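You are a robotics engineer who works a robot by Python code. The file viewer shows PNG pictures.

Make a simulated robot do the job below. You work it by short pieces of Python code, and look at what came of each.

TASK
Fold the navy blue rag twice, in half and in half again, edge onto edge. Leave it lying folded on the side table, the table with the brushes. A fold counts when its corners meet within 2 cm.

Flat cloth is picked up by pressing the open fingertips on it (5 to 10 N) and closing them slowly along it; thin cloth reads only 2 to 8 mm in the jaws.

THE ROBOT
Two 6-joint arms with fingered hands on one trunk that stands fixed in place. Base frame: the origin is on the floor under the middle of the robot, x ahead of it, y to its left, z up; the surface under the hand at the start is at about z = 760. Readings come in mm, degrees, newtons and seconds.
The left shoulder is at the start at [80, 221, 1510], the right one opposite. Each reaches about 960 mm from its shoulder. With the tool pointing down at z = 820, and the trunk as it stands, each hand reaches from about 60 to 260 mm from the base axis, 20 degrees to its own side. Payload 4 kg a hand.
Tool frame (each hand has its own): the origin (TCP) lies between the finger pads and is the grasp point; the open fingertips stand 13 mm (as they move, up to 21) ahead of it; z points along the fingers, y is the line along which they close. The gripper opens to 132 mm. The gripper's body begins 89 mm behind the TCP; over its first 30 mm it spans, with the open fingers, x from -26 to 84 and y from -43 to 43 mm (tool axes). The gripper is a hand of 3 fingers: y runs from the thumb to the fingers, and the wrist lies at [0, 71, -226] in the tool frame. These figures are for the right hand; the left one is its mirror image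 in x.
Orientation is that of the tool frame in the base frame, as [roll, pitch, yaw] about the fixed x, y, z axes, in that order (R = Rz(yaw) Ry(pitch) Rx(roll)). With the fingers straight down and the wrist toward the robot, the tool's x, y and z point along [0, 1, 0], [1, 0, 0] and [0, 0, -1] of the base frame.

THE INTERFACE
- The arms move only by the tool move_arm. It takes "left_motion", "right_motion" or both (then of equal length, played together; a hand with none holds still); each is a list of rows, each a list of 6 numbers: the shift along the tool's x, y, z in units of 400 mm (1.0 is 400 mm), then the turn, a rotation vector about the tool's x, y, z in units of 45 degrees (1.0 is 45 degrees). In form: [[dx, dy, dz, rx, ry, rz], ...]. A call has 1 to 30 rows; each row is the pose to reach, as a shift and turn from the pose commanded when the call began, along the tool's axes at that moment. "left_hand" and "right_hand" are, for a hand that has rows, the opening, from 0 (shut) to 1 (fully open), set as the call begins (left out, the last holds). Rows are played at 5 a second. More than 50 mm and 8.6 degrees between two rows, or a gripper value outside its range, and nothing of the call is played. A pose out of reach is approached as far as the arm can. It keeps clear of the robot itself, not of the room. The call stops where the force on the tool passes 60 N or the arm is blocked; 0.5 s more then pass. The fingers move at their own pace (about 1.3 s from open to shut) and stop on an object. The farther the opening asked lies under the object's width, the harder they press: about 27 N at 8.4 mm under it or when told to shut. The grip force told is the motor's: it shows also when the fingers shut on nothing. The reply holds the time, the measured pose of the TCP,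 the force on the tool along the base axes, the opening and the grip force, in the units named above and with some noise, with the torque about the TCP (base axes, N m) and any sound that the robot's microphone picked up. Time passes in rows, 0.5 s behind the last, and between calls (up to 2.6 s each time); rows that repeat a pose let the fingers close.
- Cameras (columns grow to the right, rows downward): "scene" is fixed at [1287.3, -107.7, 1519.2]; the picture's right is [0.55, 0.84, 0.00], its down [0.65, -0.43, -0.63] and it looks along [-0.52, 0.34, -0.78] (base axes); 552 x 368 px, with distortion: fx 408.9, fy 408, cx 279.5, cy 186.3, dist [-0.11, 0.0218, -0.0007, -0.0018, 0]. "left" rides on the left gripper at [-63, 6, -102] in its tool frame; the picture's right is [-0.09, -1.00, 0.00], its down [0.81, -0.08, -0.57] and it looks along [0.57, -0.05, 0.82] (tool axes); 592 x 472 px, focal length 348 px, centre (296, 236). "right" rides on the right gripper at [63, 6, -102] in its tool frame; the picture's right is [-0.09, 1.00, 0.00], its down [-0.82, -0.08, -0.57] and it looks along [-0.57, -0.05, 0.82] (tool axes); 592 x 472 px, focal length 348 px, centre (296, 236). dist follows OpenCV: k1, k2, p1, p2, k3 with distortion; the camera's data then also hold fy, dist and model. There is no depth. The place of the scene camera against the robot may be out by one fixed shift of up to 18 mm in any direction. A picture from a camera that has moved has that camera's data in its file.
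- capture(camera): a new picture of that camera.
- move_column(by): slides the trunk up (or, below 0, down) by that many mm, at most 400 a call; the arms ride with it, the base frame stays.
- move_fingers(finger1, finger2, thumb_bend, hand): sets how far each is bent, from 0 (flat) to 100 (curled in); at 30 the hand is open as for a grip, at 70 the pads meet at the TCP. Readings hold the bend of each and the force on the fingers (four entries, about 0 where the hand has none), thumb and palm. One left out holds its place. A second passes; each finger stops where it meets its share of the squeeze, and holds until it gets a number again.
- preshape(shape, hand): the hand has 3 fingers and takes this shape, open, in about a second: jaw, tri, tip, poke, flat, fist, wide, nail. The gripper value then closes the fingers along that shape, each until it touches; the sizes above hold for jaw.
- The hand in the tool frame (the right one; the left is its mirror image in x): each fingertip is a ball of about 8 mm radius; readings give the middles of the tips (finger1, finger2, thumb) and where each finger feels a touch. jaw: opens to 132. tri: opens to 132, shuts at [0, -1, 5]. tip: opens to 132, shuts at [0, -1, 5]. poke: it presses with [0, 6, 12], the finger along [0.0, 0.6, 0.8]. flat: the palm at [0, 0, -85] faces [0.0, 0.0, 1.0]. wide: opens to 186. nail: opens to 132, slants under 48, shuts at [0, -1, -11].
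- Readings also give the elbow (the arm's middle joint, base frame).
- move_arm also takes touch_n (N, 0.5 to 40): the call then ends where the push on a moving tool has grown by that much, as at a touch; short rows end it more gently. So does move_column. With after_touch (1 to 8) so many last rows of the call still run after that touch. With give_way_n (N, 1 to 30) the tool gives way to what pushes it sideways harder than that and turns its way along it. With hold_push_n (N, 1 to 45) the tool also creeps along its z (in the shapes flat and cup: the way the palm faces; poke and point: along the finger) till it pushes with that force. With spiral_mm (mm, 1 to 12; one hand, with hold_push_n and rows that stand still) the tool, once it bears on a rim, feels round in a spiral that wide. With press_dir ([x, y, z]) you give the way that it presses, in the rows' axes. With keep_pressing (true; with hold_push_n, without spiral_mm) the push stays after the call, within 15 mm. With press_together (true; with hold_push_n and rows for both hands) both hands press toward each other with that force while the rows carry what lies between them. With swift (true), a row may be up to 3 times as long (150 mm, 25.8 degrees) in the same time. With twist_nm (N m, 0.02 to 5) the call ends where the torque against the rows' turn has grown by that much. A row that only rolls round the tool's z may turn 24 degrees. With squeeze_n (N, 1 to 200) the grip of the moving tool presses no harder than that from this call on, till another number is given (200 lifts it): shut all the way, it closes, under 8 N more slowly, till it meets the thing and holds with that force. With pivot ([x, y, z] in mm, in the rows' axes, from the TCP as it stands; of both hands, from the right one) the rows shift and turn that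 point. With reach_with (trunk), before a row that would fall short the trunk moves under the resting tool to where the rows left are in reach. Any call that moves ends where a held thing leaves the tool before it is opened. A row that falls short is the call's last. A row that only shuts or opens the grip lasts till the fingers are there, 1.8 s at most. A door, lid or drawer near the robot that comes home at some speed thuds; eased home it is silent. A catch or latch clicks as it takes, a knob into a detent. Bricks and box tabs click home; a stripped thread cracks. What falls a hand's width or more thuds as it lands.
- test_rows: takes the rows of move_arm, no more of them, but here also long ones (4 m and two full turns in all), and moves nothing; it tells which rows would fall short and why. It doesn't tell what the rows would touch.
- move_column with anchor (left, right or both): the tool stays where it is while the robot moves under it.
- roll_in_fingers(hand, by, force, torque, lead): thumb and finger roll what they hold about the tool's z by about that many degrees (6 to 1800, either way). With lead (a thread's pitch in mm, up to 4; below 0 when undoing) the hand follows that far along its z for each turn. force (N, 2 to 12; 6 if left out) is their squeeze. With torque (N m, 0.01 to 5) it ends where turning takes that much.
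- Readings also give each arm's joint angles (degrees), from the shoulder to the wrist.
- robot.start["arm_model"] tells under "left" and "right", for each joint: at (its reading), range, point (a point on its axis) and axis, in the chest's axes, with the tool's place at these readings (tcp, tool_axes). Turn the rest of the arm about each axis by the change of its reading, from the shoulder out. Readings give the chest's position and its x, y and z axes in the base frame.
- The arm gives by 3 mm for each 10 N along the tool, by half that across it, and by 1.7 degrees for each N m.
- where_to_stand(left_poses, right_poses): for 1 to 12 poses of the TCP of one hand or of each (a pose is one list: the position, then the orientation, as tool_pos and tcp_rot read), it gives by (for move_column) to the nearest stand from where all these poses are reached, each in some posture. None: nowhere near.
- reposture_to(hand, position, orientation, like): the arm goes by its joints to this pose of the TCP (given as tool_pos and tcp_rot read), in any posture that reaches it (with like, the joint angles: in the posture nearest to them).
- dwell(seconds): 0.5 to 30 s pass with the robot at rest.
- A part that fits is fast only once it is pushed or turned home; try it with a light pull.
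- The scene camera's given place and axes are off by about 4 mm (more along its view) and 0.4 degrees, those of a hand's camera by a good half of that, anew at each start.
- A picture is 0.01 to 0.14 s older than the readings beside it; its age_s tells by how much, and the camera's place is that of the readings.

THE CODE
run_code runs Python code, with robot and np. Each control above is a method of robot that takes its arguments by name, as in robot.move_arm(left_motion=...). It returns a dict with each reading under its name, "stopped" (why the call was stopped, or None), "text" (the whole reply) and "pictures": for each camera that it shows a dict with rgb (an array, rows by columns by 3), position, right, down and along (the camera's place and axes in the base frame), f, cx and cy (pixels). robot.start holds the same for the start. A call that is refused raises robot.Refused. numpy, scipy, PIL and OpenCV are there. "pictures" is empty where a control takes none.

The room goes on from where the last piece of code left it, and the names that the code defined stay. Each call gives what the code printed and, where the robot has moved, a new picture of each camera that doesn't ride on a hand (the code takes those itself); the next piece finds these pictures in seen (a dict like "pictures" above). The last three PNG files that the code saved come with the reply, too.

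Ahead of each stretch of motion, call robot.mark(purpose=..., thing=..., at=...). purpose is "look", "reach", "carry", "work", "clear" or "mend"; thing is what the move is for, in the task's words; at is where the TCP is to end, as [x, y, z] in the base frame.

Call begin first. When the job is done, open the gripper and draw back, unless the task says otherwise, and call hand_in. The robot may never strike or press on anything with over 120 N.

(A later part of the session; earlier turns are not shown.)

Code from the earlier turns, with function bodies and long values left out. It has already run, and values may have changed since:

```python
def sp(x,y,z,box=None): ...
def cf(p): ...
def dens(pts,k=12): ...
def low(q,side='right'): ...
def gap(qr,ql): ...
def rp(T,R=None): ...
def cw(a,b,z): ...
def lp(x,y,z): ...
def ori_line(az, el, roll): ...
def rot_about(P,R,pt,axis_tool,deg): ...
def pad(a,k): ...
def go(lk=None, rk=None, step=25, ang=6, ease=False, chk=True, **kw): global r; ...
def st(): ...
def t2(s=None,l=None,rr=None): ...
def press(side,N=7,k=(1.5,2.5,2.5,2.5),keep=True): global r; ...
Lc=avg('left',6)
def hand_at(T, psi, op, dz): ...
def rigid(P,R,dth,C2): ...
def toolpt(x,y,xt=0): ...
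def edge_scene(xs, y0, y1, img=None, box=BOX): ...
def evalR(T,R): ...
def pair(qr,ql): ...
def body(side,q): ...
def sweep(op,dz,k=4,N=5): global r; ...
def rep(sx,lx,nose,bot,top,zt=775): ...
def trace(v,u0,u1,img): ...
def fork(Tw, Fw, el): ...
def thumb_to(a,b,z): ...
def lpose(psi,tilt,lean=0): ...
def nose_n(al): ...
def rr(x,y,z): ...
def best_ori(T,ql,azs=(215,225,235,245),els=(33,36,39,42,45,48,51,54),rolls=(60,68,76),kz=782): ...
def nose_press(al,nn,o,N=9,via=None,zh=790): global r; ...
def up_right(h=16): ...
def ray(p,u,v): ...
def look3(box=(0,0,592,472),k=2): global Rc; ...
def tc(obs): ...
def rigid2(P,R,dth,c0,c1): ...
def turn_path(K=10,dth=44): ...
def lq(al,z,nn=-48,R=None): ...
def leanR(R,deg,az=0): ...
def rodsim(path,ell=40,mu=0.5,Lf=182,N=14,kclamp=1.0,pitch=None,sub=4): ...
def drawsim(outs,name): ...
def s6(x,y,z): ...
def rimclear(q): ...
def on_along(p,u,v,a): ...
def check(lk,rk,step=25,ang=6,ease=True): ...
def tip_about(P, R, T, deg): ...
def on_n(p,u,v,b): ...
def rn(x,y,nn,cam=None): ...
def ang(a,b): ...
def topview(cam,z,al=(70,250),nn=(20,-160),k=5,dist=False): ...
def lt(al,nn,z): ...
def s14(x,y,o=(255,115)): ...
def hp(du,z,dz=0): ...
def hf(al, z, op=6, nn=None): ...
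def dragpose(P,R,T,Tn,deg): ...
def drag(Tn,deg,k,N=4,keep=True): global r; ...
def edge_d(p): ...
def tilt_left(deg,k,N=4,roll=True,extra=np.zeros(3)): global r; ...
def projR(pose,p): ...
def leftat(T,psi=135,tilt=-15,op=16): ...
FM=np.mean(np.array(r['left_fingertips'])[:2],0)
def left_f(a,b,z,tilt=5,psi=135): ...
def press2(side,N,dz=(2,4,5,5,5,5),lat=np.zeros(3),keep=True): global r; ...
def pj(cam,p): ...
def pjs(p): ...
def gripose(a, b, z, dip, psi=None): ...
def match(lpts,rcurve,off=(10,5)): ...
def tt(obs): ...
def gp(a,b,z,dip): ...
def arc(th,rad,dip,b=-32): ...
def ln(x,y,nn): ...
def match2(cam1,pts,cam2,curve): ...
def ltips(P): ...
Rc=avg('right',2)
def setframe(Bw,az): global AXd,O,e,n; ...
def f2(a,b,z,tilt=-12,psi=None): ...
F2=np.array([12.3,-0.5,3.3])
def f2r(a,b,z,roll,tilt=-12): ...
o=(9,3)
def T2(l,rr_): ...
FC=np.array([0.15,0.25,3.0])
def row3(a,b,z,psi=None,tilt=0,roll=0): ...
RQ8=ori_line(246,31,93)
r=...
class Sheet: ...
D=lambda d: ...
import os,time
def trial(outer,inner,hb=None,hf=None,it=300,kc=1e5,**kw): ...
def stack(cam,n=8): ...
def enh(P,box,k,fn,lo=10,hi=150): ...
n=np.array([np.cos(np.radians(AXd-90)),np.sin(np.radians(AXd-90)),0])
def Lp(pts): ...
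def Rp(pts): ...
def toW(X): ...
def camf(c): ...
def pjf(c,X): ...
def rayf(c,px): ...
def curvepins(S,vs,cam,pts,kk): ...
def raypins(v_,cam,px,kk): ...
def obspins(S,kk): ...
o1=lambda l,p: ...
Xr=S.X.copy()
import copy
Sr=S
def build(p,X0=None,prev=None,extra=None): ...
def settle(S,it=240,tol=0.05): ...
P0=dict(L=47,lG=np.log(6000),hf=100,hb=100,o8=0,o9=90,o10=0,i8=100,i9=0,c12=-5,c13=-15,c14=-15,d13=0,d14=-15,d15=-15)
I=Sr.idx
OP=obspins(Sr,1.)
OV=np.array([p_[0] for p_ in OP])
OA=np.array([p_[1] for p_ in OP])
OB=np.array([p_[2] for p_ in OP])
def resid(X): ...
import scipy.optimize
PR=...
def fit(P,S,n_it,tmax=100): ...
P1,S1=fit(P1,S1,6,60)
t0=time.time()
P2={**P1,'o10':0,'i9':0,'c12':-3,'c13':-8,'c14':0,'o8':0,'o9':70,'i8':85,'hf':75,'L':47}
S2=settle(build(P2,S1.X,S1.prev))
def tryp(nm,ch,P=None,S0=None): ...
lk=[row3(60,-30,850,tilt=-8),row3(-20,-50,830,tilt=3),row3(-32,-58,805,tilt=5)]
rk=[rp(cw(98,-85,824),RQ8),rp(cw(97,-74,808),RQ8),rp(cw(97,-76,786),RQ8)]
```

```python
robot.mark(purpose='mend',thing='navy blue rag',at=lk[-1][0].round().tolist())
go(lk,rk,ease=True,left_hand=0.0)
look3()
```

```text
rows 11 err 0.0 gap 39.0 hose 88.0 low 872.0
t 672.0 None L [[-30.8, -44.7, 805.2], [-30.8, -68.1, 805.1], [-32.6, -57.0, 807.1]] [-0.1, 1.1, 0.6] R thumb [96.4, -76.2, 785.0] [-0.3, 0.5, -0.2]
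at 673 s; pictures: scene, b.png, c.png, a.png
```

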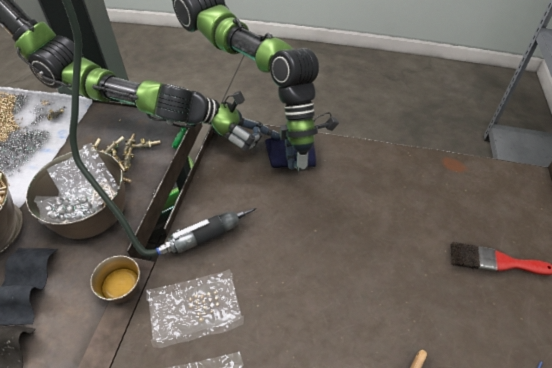

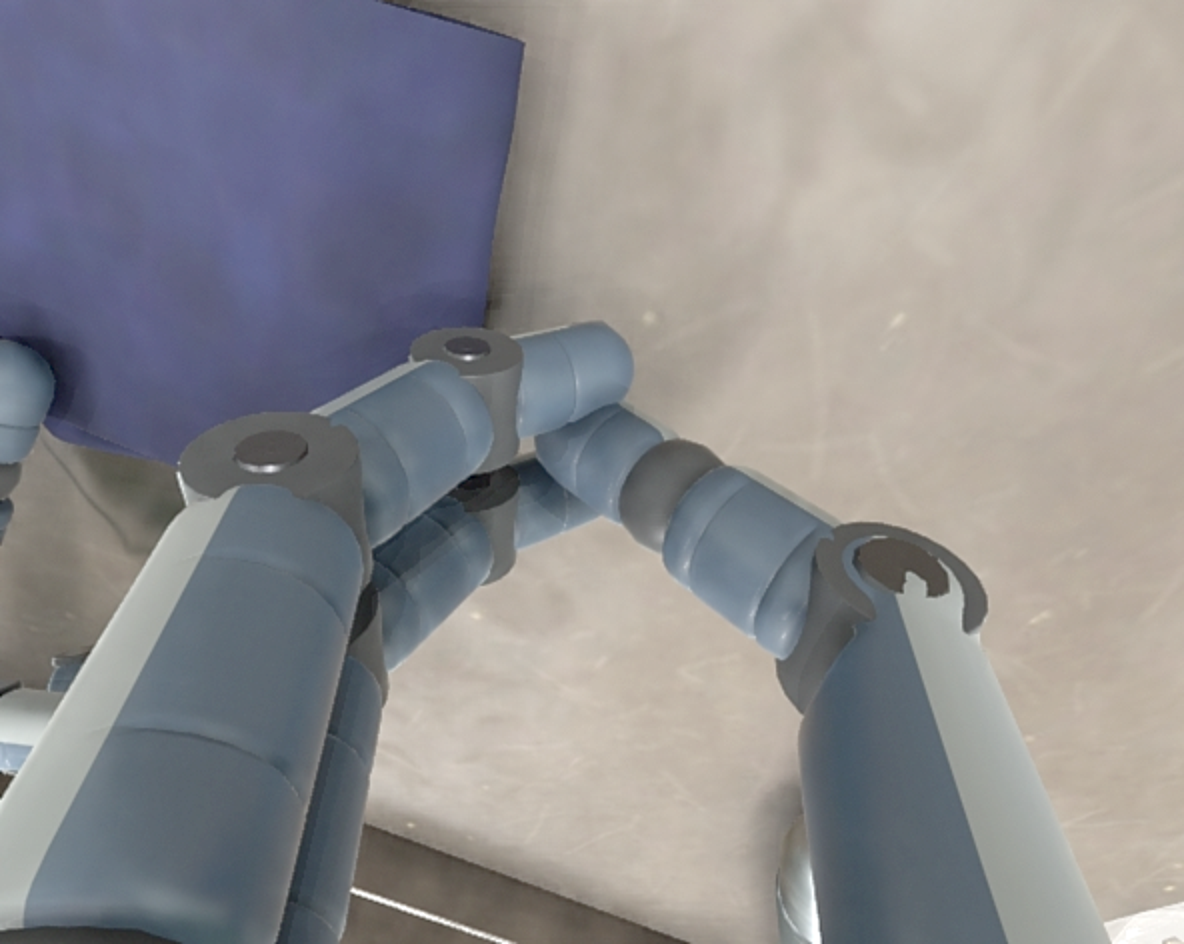

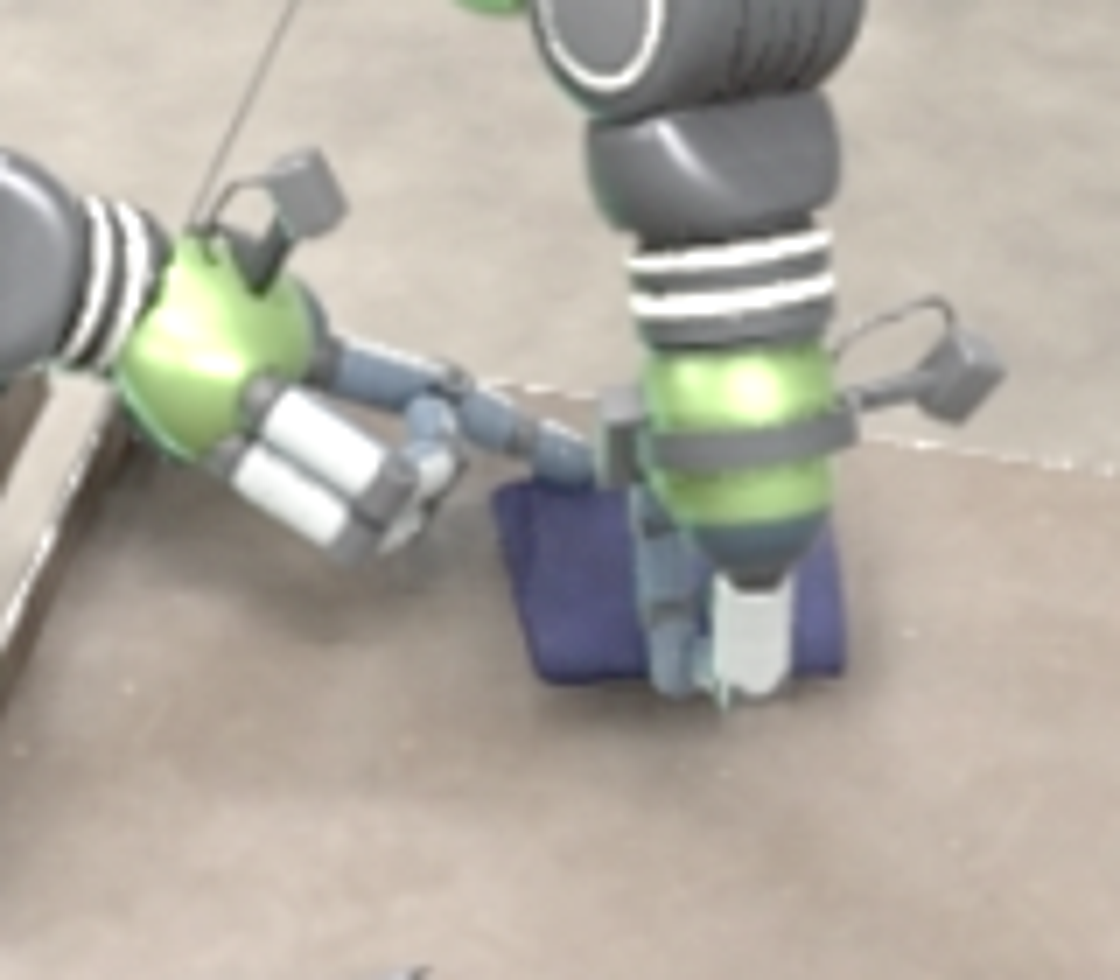

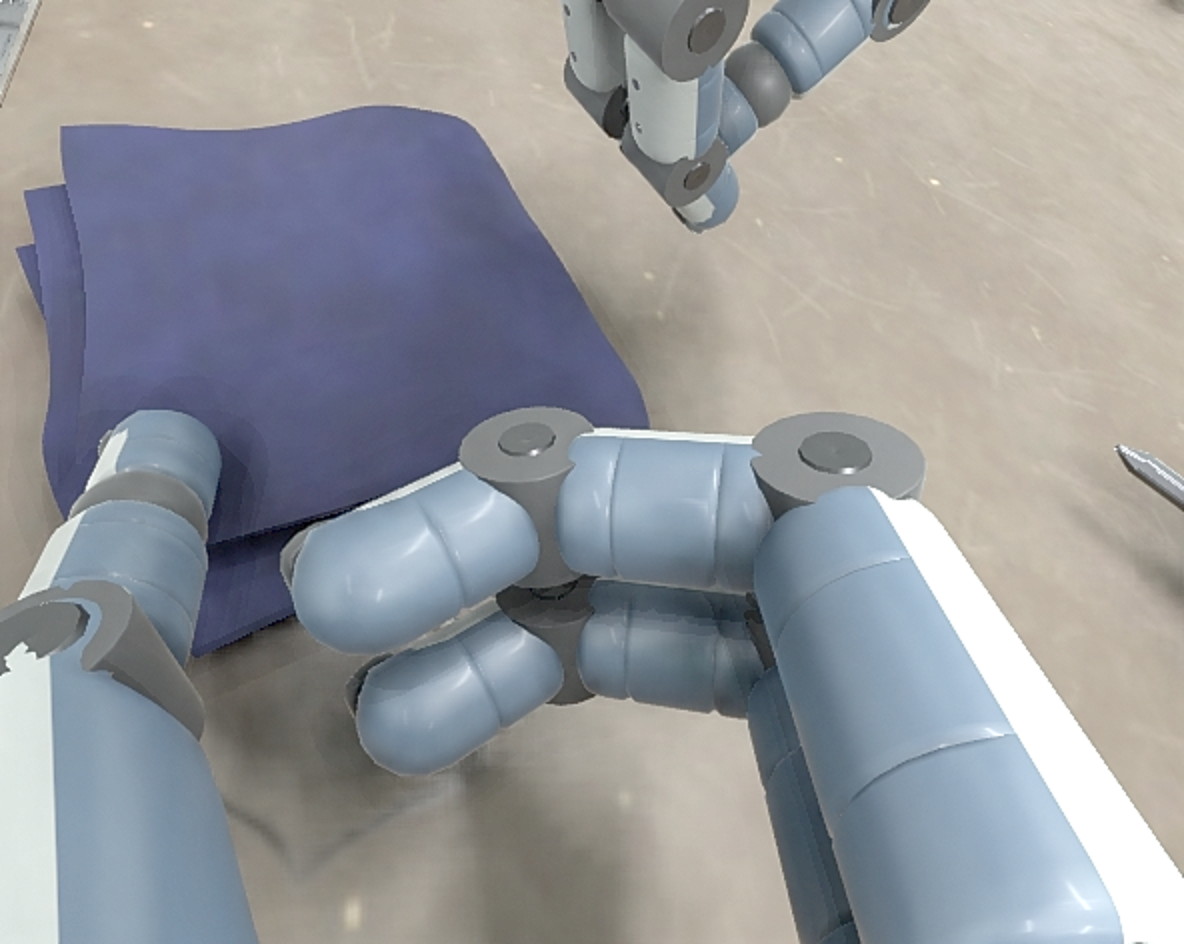

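```python
print('tip',T2((523,43),(472,125)),T2((523,43),(478,135)))
print('nose',[lp(x,y,777).tolist() for x,y in ((523,43),(510,140),(497,230),(487,325))])
print('nose R',[rr(x+o[0],y+o[1],779).tolist() for x,y in ((480,138),(530,222),(580,300),(630,375),(648,415))])
for nm,p_,z in (('C',(62,126),790),('D',(24,191),777),('B',(16,248),763),('hemf',(210,545),778),('hemf',(335,515),780),('hemb',(200,657),763),('hemb',(300,617),763)): print(nm,rr(p_[0]+o[0],p_[1]+o[1],z))
print('hemf L',[lp(x,y,778).tolist() for x,y in ((60,418),(120,442),(180,462))])
print([ (k,pj(Lc,cw(*k)).tolist()) for k in ((-6,-3,762),(-6,-45,762),(8,-45,768))])
```

```text
tip ([-10.8, -0.2, 779.3], [3.7, 3.7]) ([-11.4, -1.0, 776.9], [2.5, 2.5])
nose [[-13.4, -2.5, 777.0], [-11.6, -17.5, 777.0], [-9.4, -33.7, 777.0], [-7.6, -53.4, 777.0]]
nose R [[-7.8, -3.1, 779.0], [-3.8, -37.6, 779.0], [-1.4, -66.4, 779.0], [0.2, -91.6, 779.0], [3.1, -103.1, 779.0]]
C [ 89.8  11.6 790. ]
D [102.2  10.1 777. ]
B [109.3   9.3 763. ]
hemf [ 97.8 -90.6 778. ]
hemf [ 76.3 -95.8 780. ]
hemb [ 107.5 -104.1  763. ]
hemb [  89.  -105.5  763. ]
hemf L [[95.8, -90.0, 778.0], [82.6, -95.0, 778.0], [68.6, -98.8, 778.0]]
[((-6, -3, 762), [497.0, 37.0]), ((-6, -45, 762), [494.0, 261.0]), ((8, -45, 768), [424.0, 263.0])]
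at 673 s; pictures: none, as the robot has not moved
```

```python
robot.mark(purpose='work',thing='navy blue rag',at=row3(10,-62,778,tilt=5)[0].round().tolist())
press2('right',7,dz=(3,6,8,8,8),lat=-3*n)
go([row3(-25,-62,782,tilt=5),row3(-18,-62,776,tilt=5),row3(-4,-62,778,tilt=5),row3(4,-62,780,tilt=5),row3(10,-62,780.5,tilt=5)],None,step=6)
look3()
```

```text
t 674.7 None L [[-30.4, -44.9, 805.6], [-30.4, -68.3, 805.5], [-32.2, -57.2, 807.5]] [0.0, 0.5, -0.7] R thumb [96.6, -75.8, 776.1] [-0.8, 0.9, 7.8]
rows 11 err 0.0 gap 38.0 hose 129.0 low 882.0
t 677.9 None L [[11.9, -51.3, 782.0], [11.8, -75.2, 782.0], [10.0, -63.6, 783.9]] [1.0, -0.1, 1.3] R thumb [96.6, -75.9, 776.3] [0.4, 0.6, 7.4]
at 680 s; pictures: scene, b.png, c.png, a.png
```

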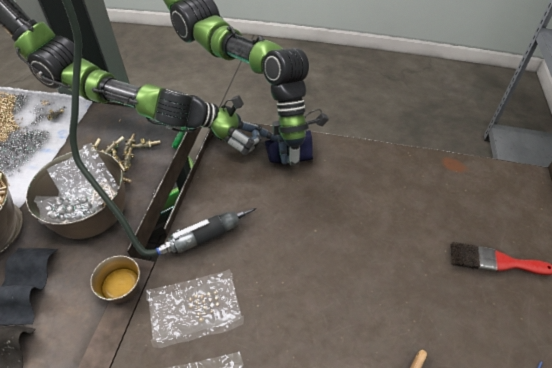

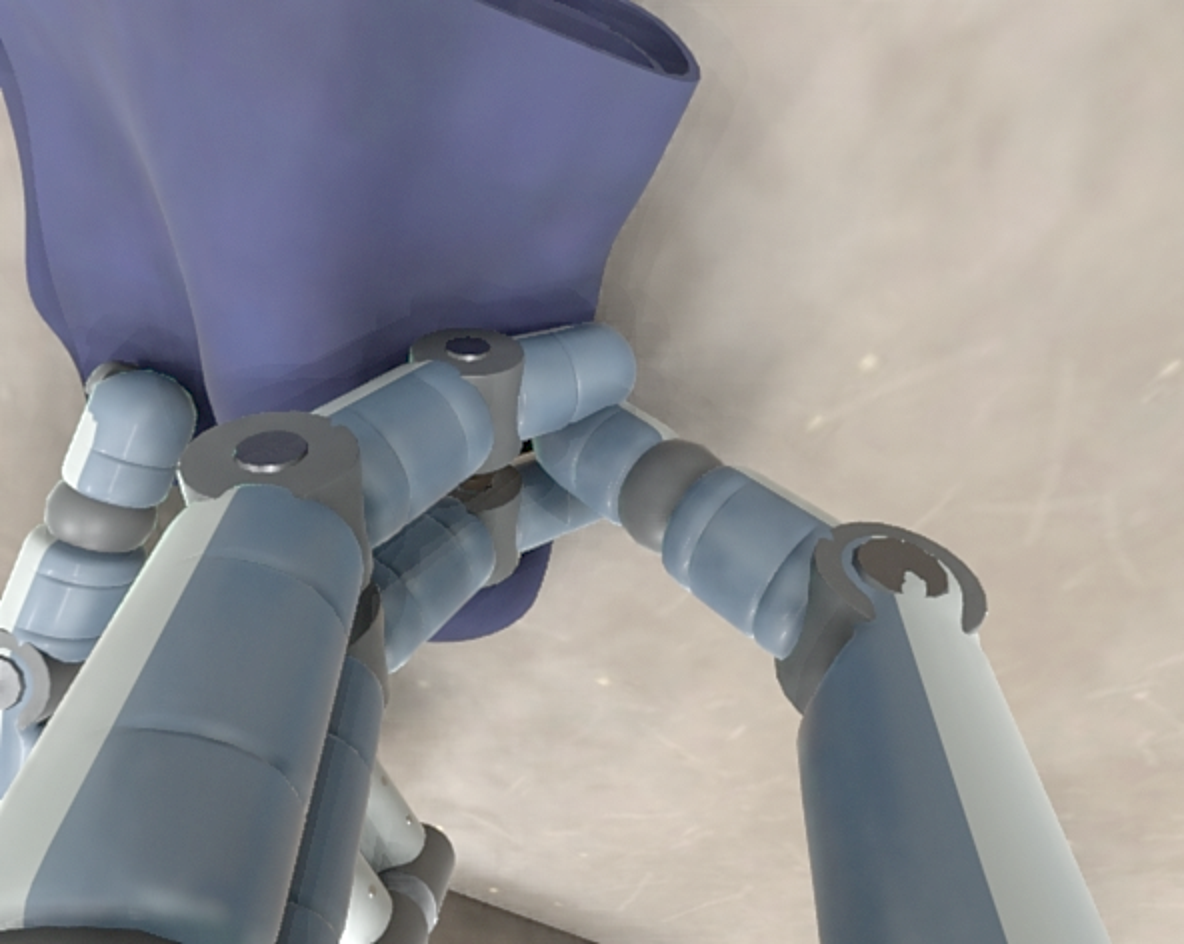

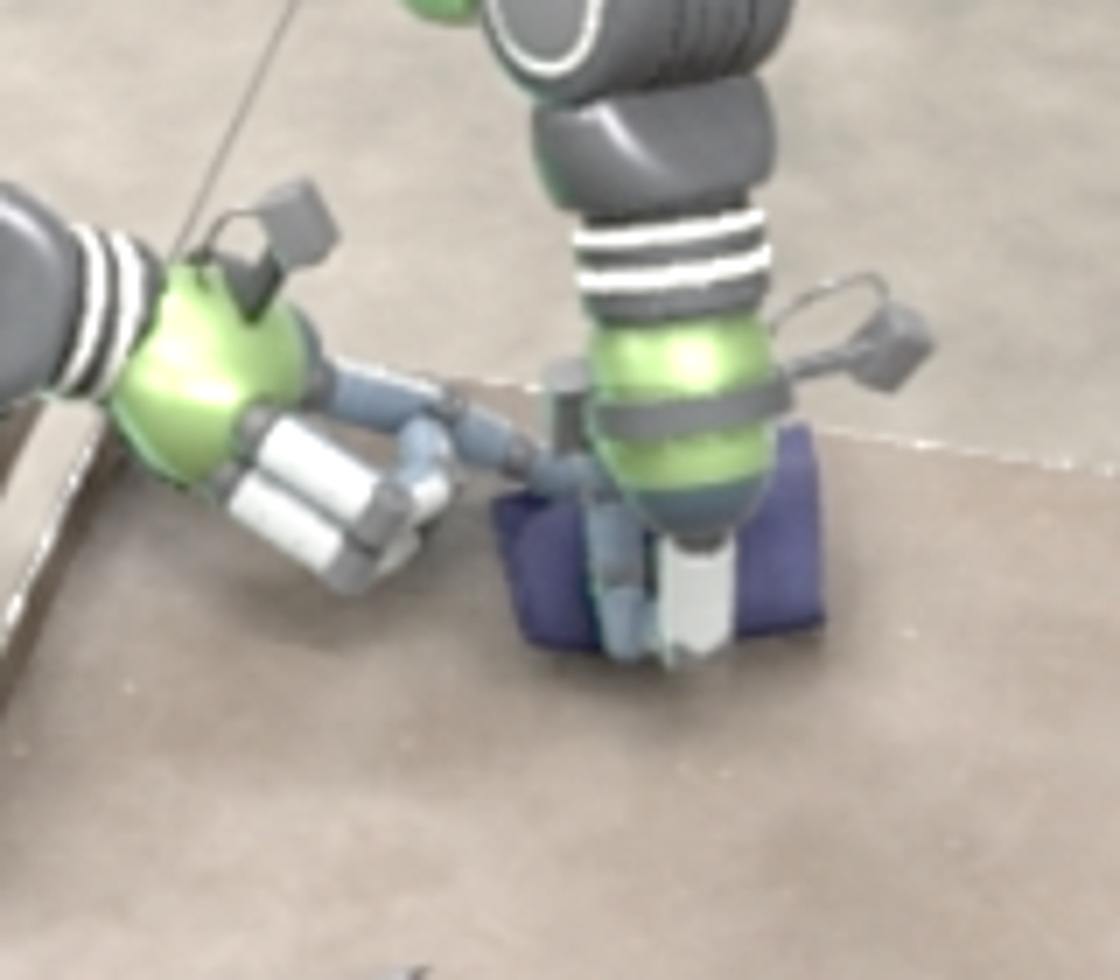

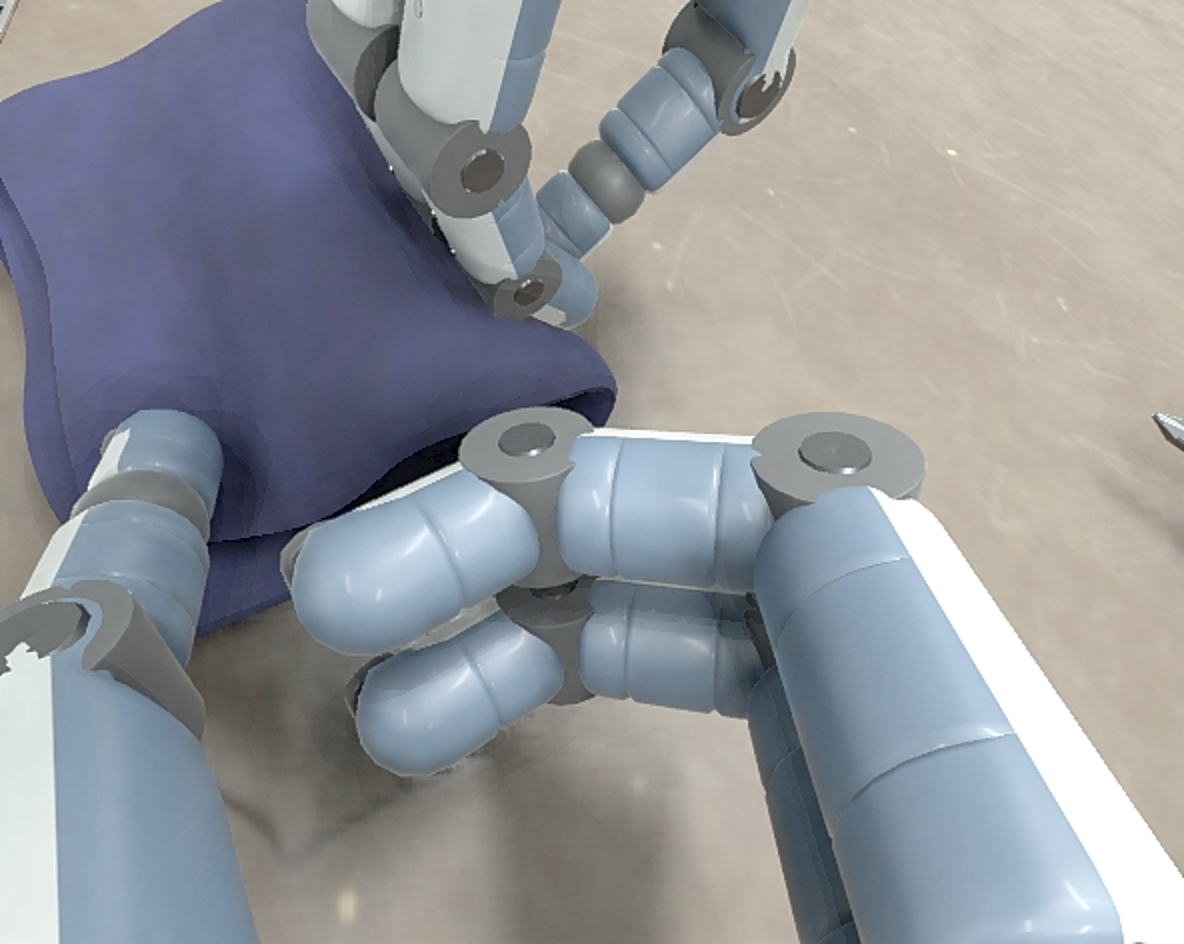

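```python
Lc_p,Rc_p=Lc,Rc
EX,EY,EZ=np.eye(3)
P3={**P2,'o8':40,'o9':90}
S3=settle(build(P3,S2.X,S2.prev)); print(S3.rep())
def clone(S):
    T=copy.copy(S); T.X=S.X.copy(); T.prev=S.prev.copy(); T.th0=S.th0.copy(); T.pins=list(S.pins); return T
def prof(S,j,rng=range(5,12)): return [tuple(S.X[I(i,j),[0,2]].round().astype(int).tolist()) for i in rng]
def hinge(S,j):
    so=1 if j<8 else -1; out_=[]
    for l in (7,8,9,10):
        k=np.where(S.iline&(S.mid[:,0]==l)&(S.mid[:,1]==j+0.5))[0][0]; out_.append((round(abs(np.degrees(S.prev[k]))),round(abs(np.degrees(S.th0[k])))))
    return out_
S4=clone(S3); basep=list(S4.pins)
vs=[I(15,7),I(15,6),I(14,7)]
for z in (35,28,21,15,11,9):
    S4.pins=basep+[(vs,EZ,z,3e4,True)]; S4.solve(20)
print(S4.rep(),prof(S4,4))
xy=S4.X[vs].mean(0); near=[v_ for v_ in range(289) if np.linalg.norm(S4.X[v_,:2]-xy[:2])<9]
clamp=[(v_,ax,S4.X[v_]@ax,3e4,False) for v_ in near for ax in (EX,EY,EZ)]; print([tuple(S4.ij[v_]) for v_ in near])
v9=[I(9,j) for j in (3,4,5)]; x0=S4.X[v9].copy()
for d in range(3,31,3):
    S4.pins=clamp+[(v_,EX,x[0]+d,3e4,False) for v_,x in zip(v9,x0)]+[(v_,EY,x[1],3e4,False) for v_,x in zip(v9,x0)]+[(v9,EZ,18,3e4,True)]; S4.solve(25)
    print(d,prof(S4,4),hinge(S4,4),'free',prof(S4,0,(8,9,16)))
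```

```text
{'A': [3, -1, 764], 'D': [0, 3, 772], 'C': [-18, 11, 787], 'NL': [1, -107, 764], 'NR': [-4, -92, 803], 'tipo': [-117, 0, 782], 'top': 783, 'hb': 769}
{'A': [3, 0, 764], 'D': [1, 5, 771], 'C': [-12, 5, 771], 'NL': [2, -107, 761], 'NR': [-1, -102, 773], 'tipo': [-111, 0, 773], 'top': 787, 'hb': 764} [(41, 1), (27, 1), (13, 4), (1, 12), (6, 26), (20, 24), (34, 22)]
[(np.int64(2), np.int64(6)), (np.int64(2), np.int64(9)), (np.int64(2), np.int64(10)), (np.int64(14), np.int64(9)), (np.int64(14), np.int64(10)), (np.int64(15), np.int64(7))]
3 [(42, 1), (28, 1), (14, 1), (1, 6), (9, 18), (23, 18), (37, 19)] [(20, 0), (102, 40), (58, 90), (1, 0)] free [(-3, 8), (0, 22), (97, 11)]
6 [(43, 1), (28, 1), (14, 1), (2, 8), (11, 18), (25, 19), (40, 20)] [(26, 0), (104, 40), (46, 90), (1, 0)] free [(-2, 10), (2, 23), (100, 11)]
9 [(43, 1), (29, 1), (15, 1), (3, 10), (14, 18), (28, 19), (42, 22)] [(33, 0), (104, 40), (35, 90), (1, 0)] free [(0, 11), (5, 24), (103, 11)]
12 [(43, 1), (29, 1), (15, 1), (5, 11), (17, 19), (31, 21), (44, 25)] [(41, 0), (102, 40), (22, 87), (2, 0)] free [(1, 13), (7, 25), (105, 10)]
15 [(44, 1), (30, 1), (15, 1), (7, 13), (20, 19), (33, 22), (47, 27)] [(50, 0), (98, 40), (11, 76), (0, 0)] free [(3, 15), (10, 27), (107, 10)]
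18 [(44, 1), (30, 1), (16, 2), (9, 14), (23, 19), (36, 22), (49, 28)] [(59, 0), (93, 40), (3, 67), (1, 0)] free [(4, 17), (13, 28), (109, 9)]
21 [(44, 1), (30, 1), (16, 2), (12, 16), (26, 19), (39, 22), (51, 29)] [(68, 3), (89, 40), (3, 61), (2, 0)] free [(6, 19), (16, 29), (112, 9)]
24 [(43, 1), (29, 1), (15, 3), (14, 17), (29, 19), (42, 23), (54, 30)] [(77, 12), (84, 40), (10, 55), (3, 0)] free [(9, 21), (19, 31), (114, 9)]
27 [(43, 1), (28, 1), (15, 5), (17, 19), (32, 19), (45, 23), (57, 31)] [(82, 17), (78, 40), (16, 49), (4, 0)] free [(11, 24), (23, 32), (117, 9)]
30 [(41, 1), (27, 1), (15, 7), (21, 20), (35, 19), (48, 23), (59, 32)] [(87, 22), (68, 40), (23, 42), (4, 0)] free [(15, 27), (27, 34), (121, 9)]
at 680 s; pictures: none, as the robot has not moved
```

```python
lk=[row3(4,-62,779,tilt=-9),row3(-1,-62,778,tilt=-24)]
_=check(lk,None,step=8,ang=4)
print('free tip',lp(697,78,790),lp(697,78,780),'sil',lp(598,305,778),lp(612,245,780))
```

```text
[10.0, -63.0, 785.0] [97.0, -76.0, 777.0] 0.0 0.0 (34, 'fing') low 885 rim 51 hose 128 kn 795
[8.0, -63.0, 784.0] [97.0, -76.0, 777.0] 0.0 0.0 (34, 'fing') low 885 rim 51 hose 128 kn 795
[7.0, -62.0, 783.0] [97.0, -76.0, 777.0] 0.0 0.0 (35, 'fing') low 885 rim 51 hose 128 kn 795
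[5.0, -62.0, 782.0] [97.0, -76.0, 777.0] 0.0 0.0 (35, 'fing') low 885 rim 51 hose 128 kn 795
[4.0, -62.0, 782.0] [97.0, -76.0, 777.0] 0.0 0.0 (34, 'thumb') low 885 rim 51 hose 128 kn 795
[3.0, -62.0, 782.0] [97.0, -76.0, 777.0] 0.0 0.0 (32, 'thumb') low 885 rim 51 hose 128 kn 795
[2.0, -62.0, 781.0] [97.0, -76.0, 777.0] 0.0 0.0 (30, 'thumb') low 885 rim 51 hose 128 kn 795
[1.0, -62.0, 781.0] [97.0, -76.0, 777.0] 0.0 0.0 (28, 'thumb') low 885 rim 51 hose 128 kn 795
[0.0, -62.0, 781.0] [97.0, -76.0, 777.0] 0.0 0.0 (26, 'thumb') low 885 rim 51 hose 128 kn 795
[-0.0, -62.0, 781.0] [97.0, -76.0, 777.0] 0.0 0.0 (26, 'thumb') low 885 rim 51 hose 128 kn 795
free tip [  0.7  -8.4 790. ] [  0.2  -9.3 780. ] sil [ 10.2 -43.5 778. ] [  8.9 -32.8 780. ]
at 680 s; pictures: none, as the robot has not moved
```

```python
robot.mark(purpose='work',thing='navy blue rag',at=lk[-1][0].round().tolist())
go(lk,None,step=8,ang=5)
look3()
```

```text
rows 7 err 0.0 gap 29.0 hose 129.0 low 882.0
t 681.9 None L [[-2.2, -49.7, 778.9], [-2.1, -73.6, 778.9], [-2.9, -62.0, 781.4]] [0.4, -0.5, 1.8] R thumb [96.6, -76.0, 776.3] [-0.1, 0.2, 6.9]
at 684 s; pictures: scene, b.png, c.png, a.png
```

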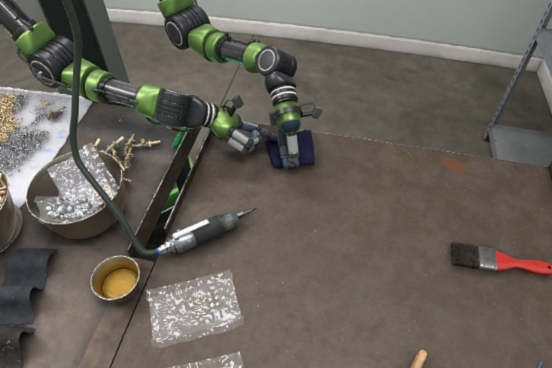

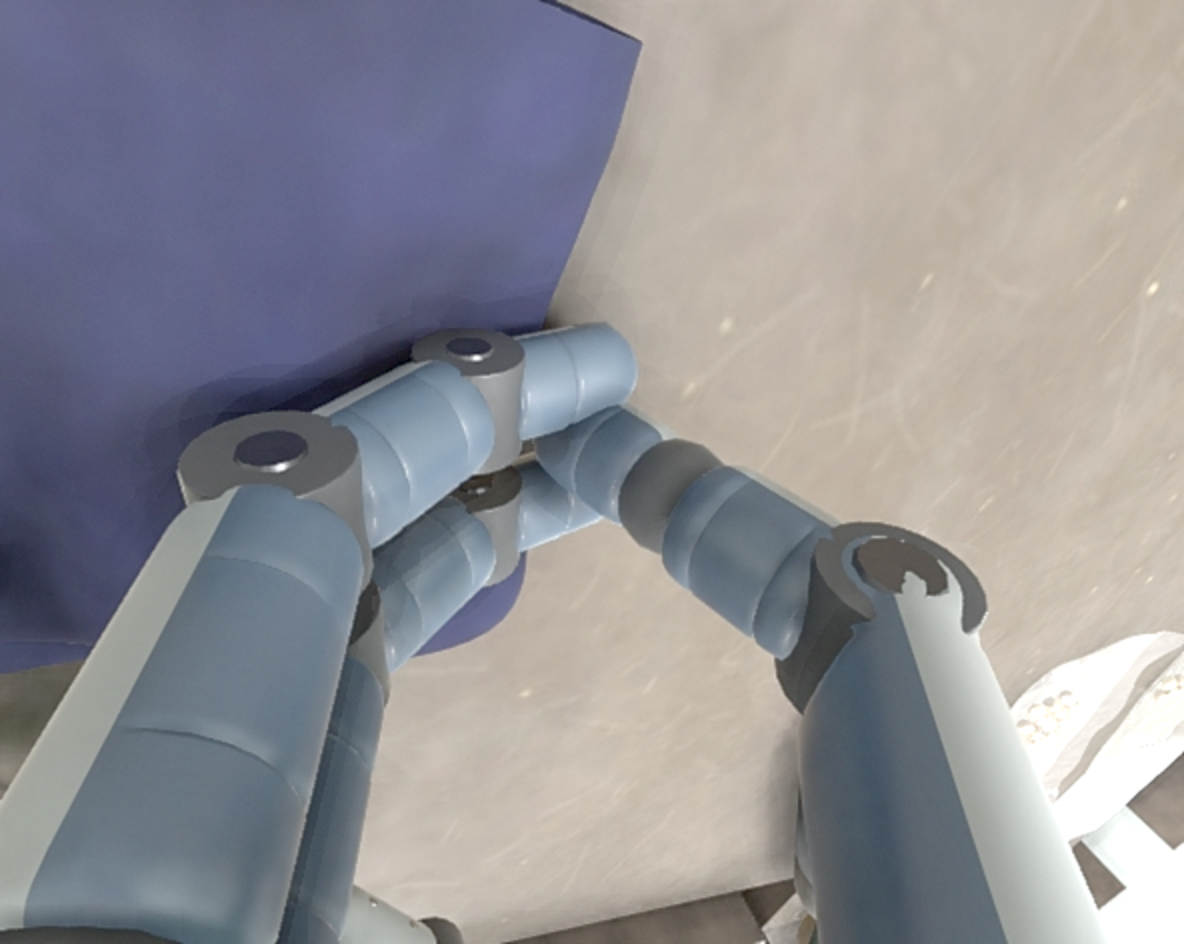

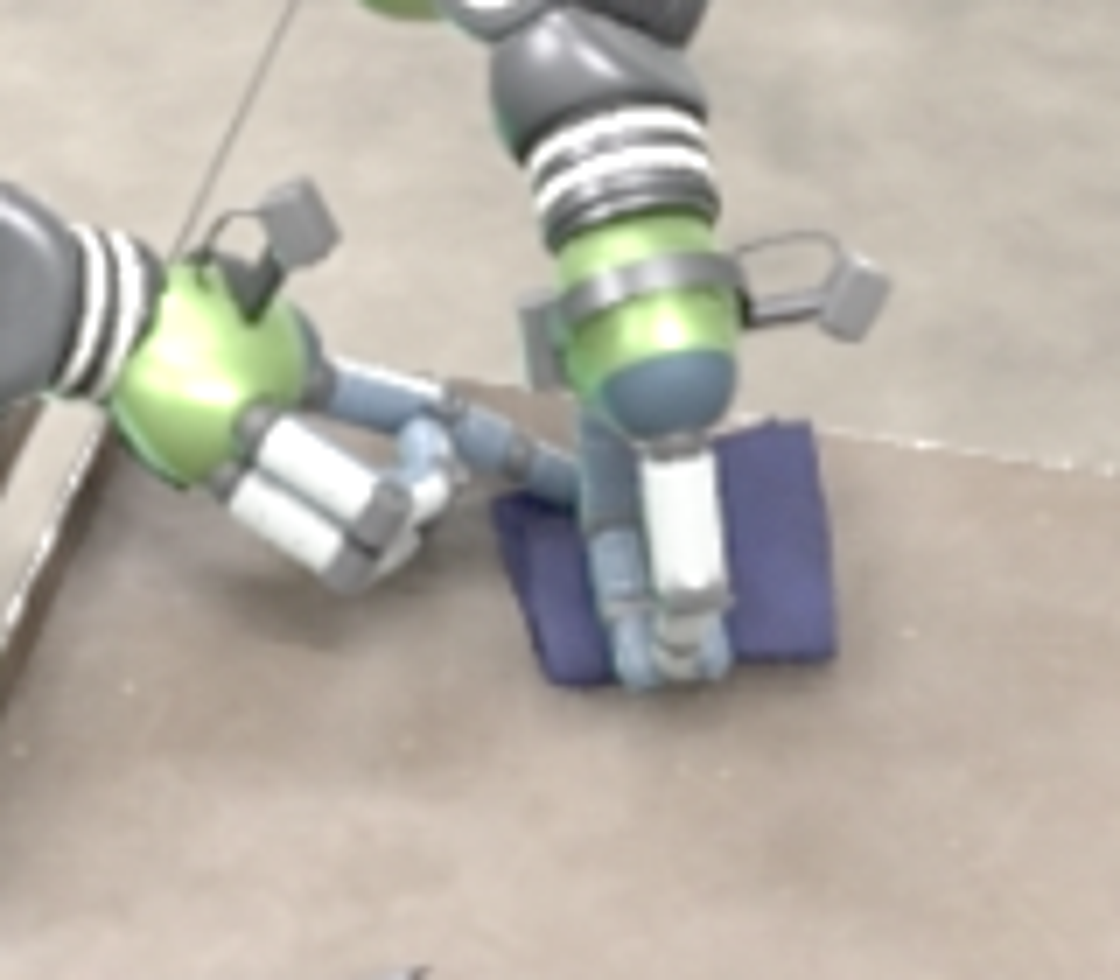

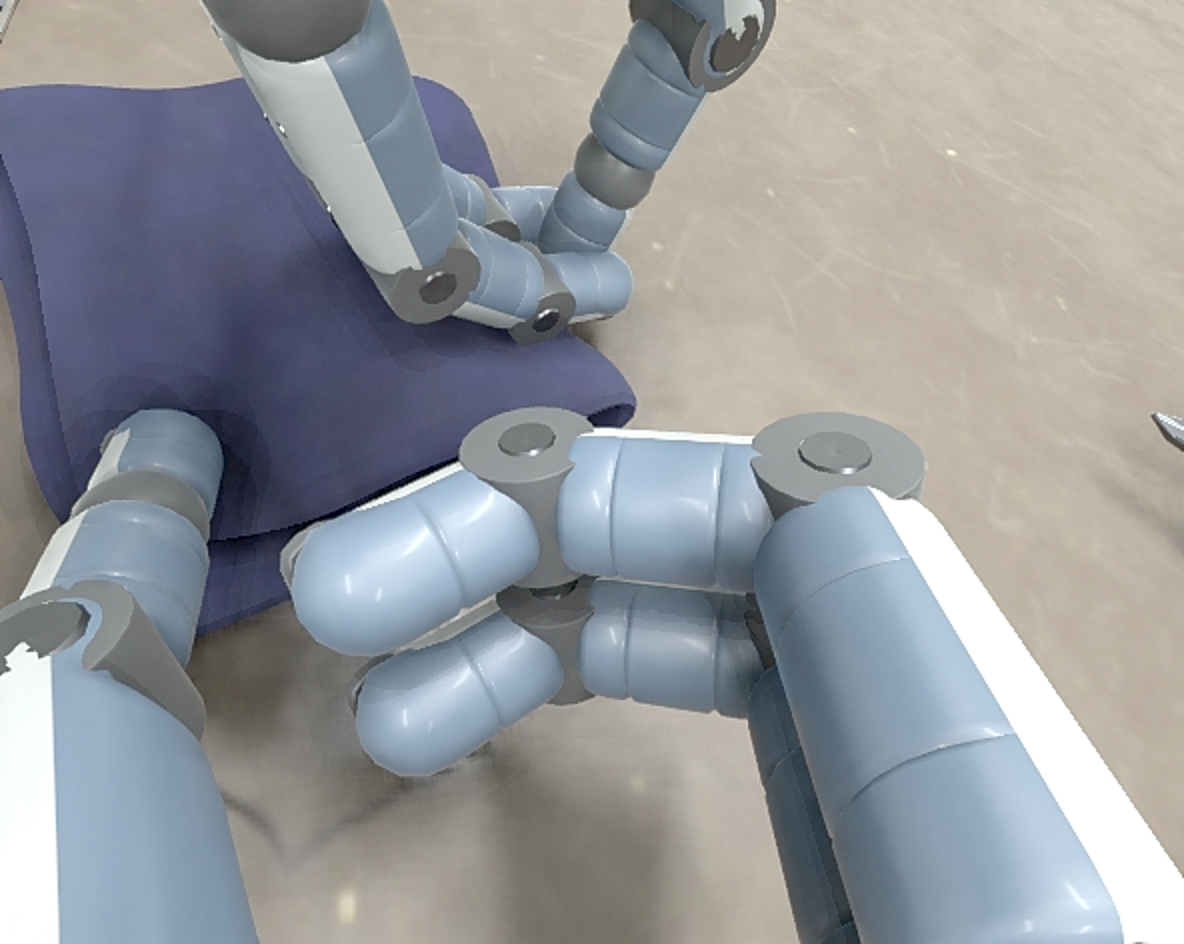

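```python
print('tip',T2((640,42),(462,98)),T2((640,42),(470,115)))
print('nose',[lp(x,y,768).tolist() for x,y in ((615,140),(585,225),(548,320),(522,570),(510,612))])
print('nose R',[rr(x+o[0],y+o[1],768).tolist() for x,y in ((495,175),(575,335),(605,362),(634,405))])
for nm,p_,z in (('hemf',(210,540),772),('hemf',(335,518),774),('hemb',(200,636),763),('hemb',(288,607),763)): print(nm,rr(p_[0]+o[0],p_[1]+o[1],z))
print('hem L',[lp(x,y,765).tolist() for x,y in ((2,673),(85,657),(430,655),(480,637))])
for nm,p_,z in (('corner',(808,424),785),('c2',(778,420),770),('NL',(495,500),763),('junc',(550,682),768),('tip',(836,657),775)): print(nm,sp(*p_,z))
```

```text
tip ([-1.3, -5.0, 783.3], [0.5, 0.5]) ([-4.0, -5.2, 778.1], [0.5, 0.5])
nose [[-7.3, -19.1, 768.0], [-3.5, -31.8, 768.0], [2.0, -47.8, 768.0], [4.6, -105.9, 768.0], [7.0, -118.2, 768.0]]
nose R [[-5.1, -18.4, 768.0], [5.8, -77.1, 768.0], [3.5, -87.3, 768.0], [4.4, -101.1, 768.0]]
hemf [ 97.5 -93.4 772. ]
hemf [  77.2 -100.2  774. ]
hemb [ 105.6 -105.8  763. ]
hemb [  90.7 -108.   763. ]
hem L [[97.6, -105.8, 765.0], [85.7, -106.3, 765.0], [25.0, -129.3, 765.0], [13.2, -127.5, 765.0]]
corner [691.8 399.7 785. ]
c2 [671.4 401.6 770. ]
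NL [643.6 292.2 763. ]
junc [735.2 257.8 768. ]
tip [785.1 344.8 775. ]
at 684 s; pictures: none, as the robot has not moved
```

```python
press2('left',9,dz=(1.5,3,3,3,3,3))
look3()
```

```text
t 687.0 None L [[-1.5, -49.7, 773.1], [-2.2, -74.5, 774.1], [-1.8, -62.9, 775.5]] [0.0, -0.4, 7.1] R thumb [96.8, -76.3, 776.3] [1.0, 0.5, 7.1]
at 689 s; pictures: scene, b.png, c.png, a.png
```

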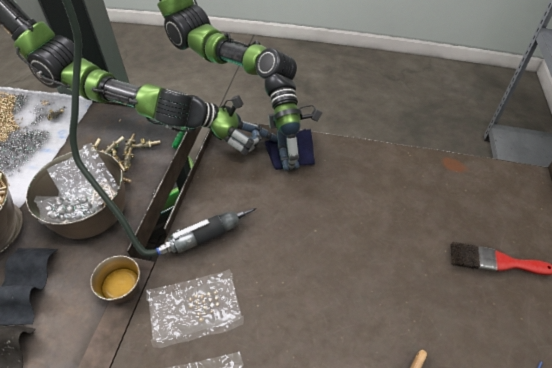

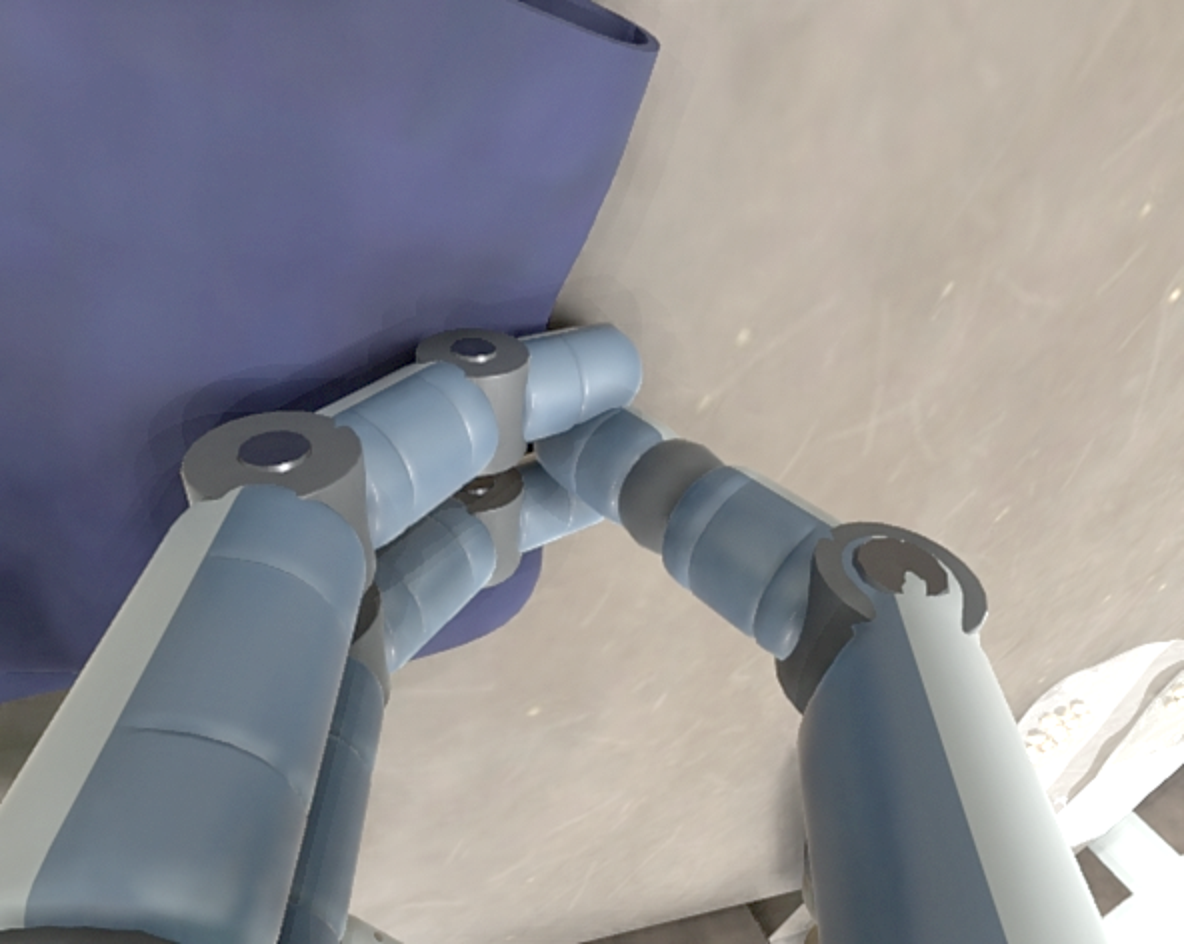

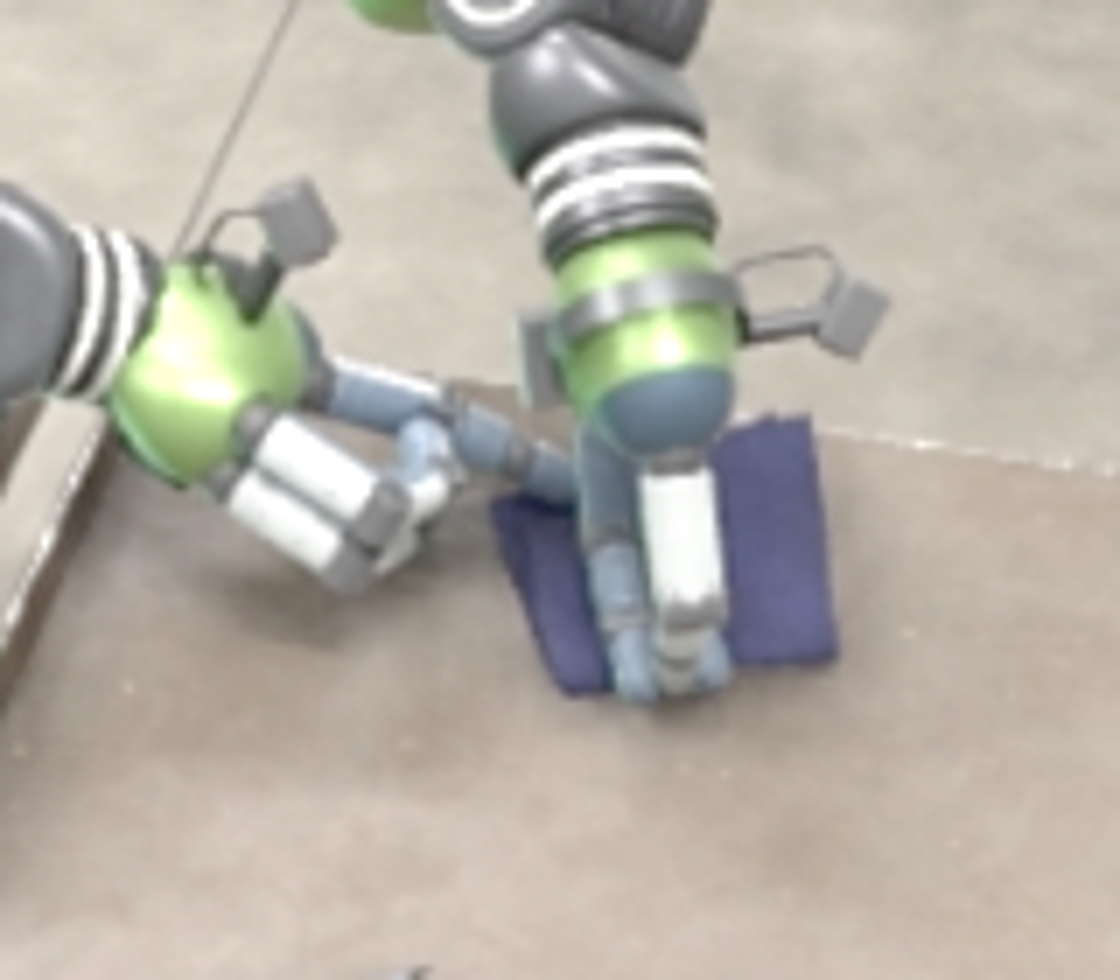

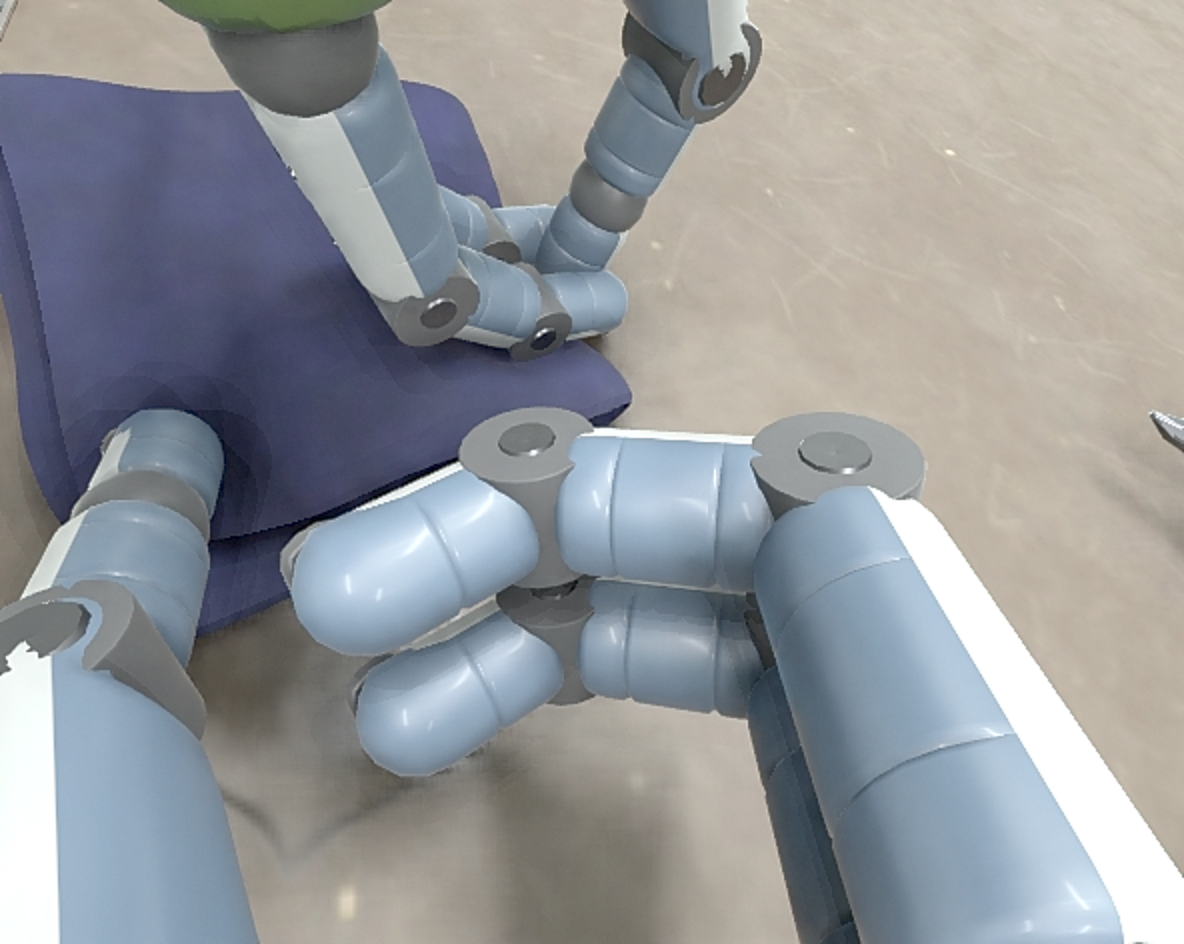

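```python
rk=[rp(cw(98,-80,795),RQ8),rp(cw(104,-72,816),ori_line(241,31,93)),rp(cw(106,-58,822),ori_line(236,31,93))]
_=check(None,rk+[rp(cw(100,-35,800),ori_line(232,30,93)),rp(cw(98,-32,777),ori_line(232,30,93))])
```

```text
[-1.0, -62.0, 776.0] [97.0, -78.0, 784.0] 0.0 0.0 (23, 'thumb') low 886 rim 59 hose 125 kn 804
[-1.0, -62.0, 776.0] [99.0, -79.0, 800.0] 0.0 0.0 (22, 'thumb') low 886 rim 72 hose 126 kn 820
[-1.0, -62.0, 776.0] [104.0, -70.0, 818.0] 0.0 0.0 (15, 'fing') low 882 rim 87 hose 143 kn 838
[-1.0, -62.0, 776.0] [106.0, -54.0, 821.0] 0.0 0.0 (1, 'cam') low 887 rim 96 hose 164 kn 841
[-1.0, -62.0, 776.0] [100.0, -36.0, 801.0] 0.0 0.0 (-11, 'cam') low 898 rim 84 hose 179 kn 821
[-1.0, -62.0, 776.0] [98.0, -32.0, 785.0] 0.0 0.0 (-13, 'cam') low 896 rim 71 hose 182 kn 805
[-1.0, -62.0, 776.0] [98.0, -32.0, 777.0] 0.0 0.0 (-11, 'cam') low 895 rim 64 hose 183 kn 796
at 689 s; pictures: none, as the robot has not moved
```

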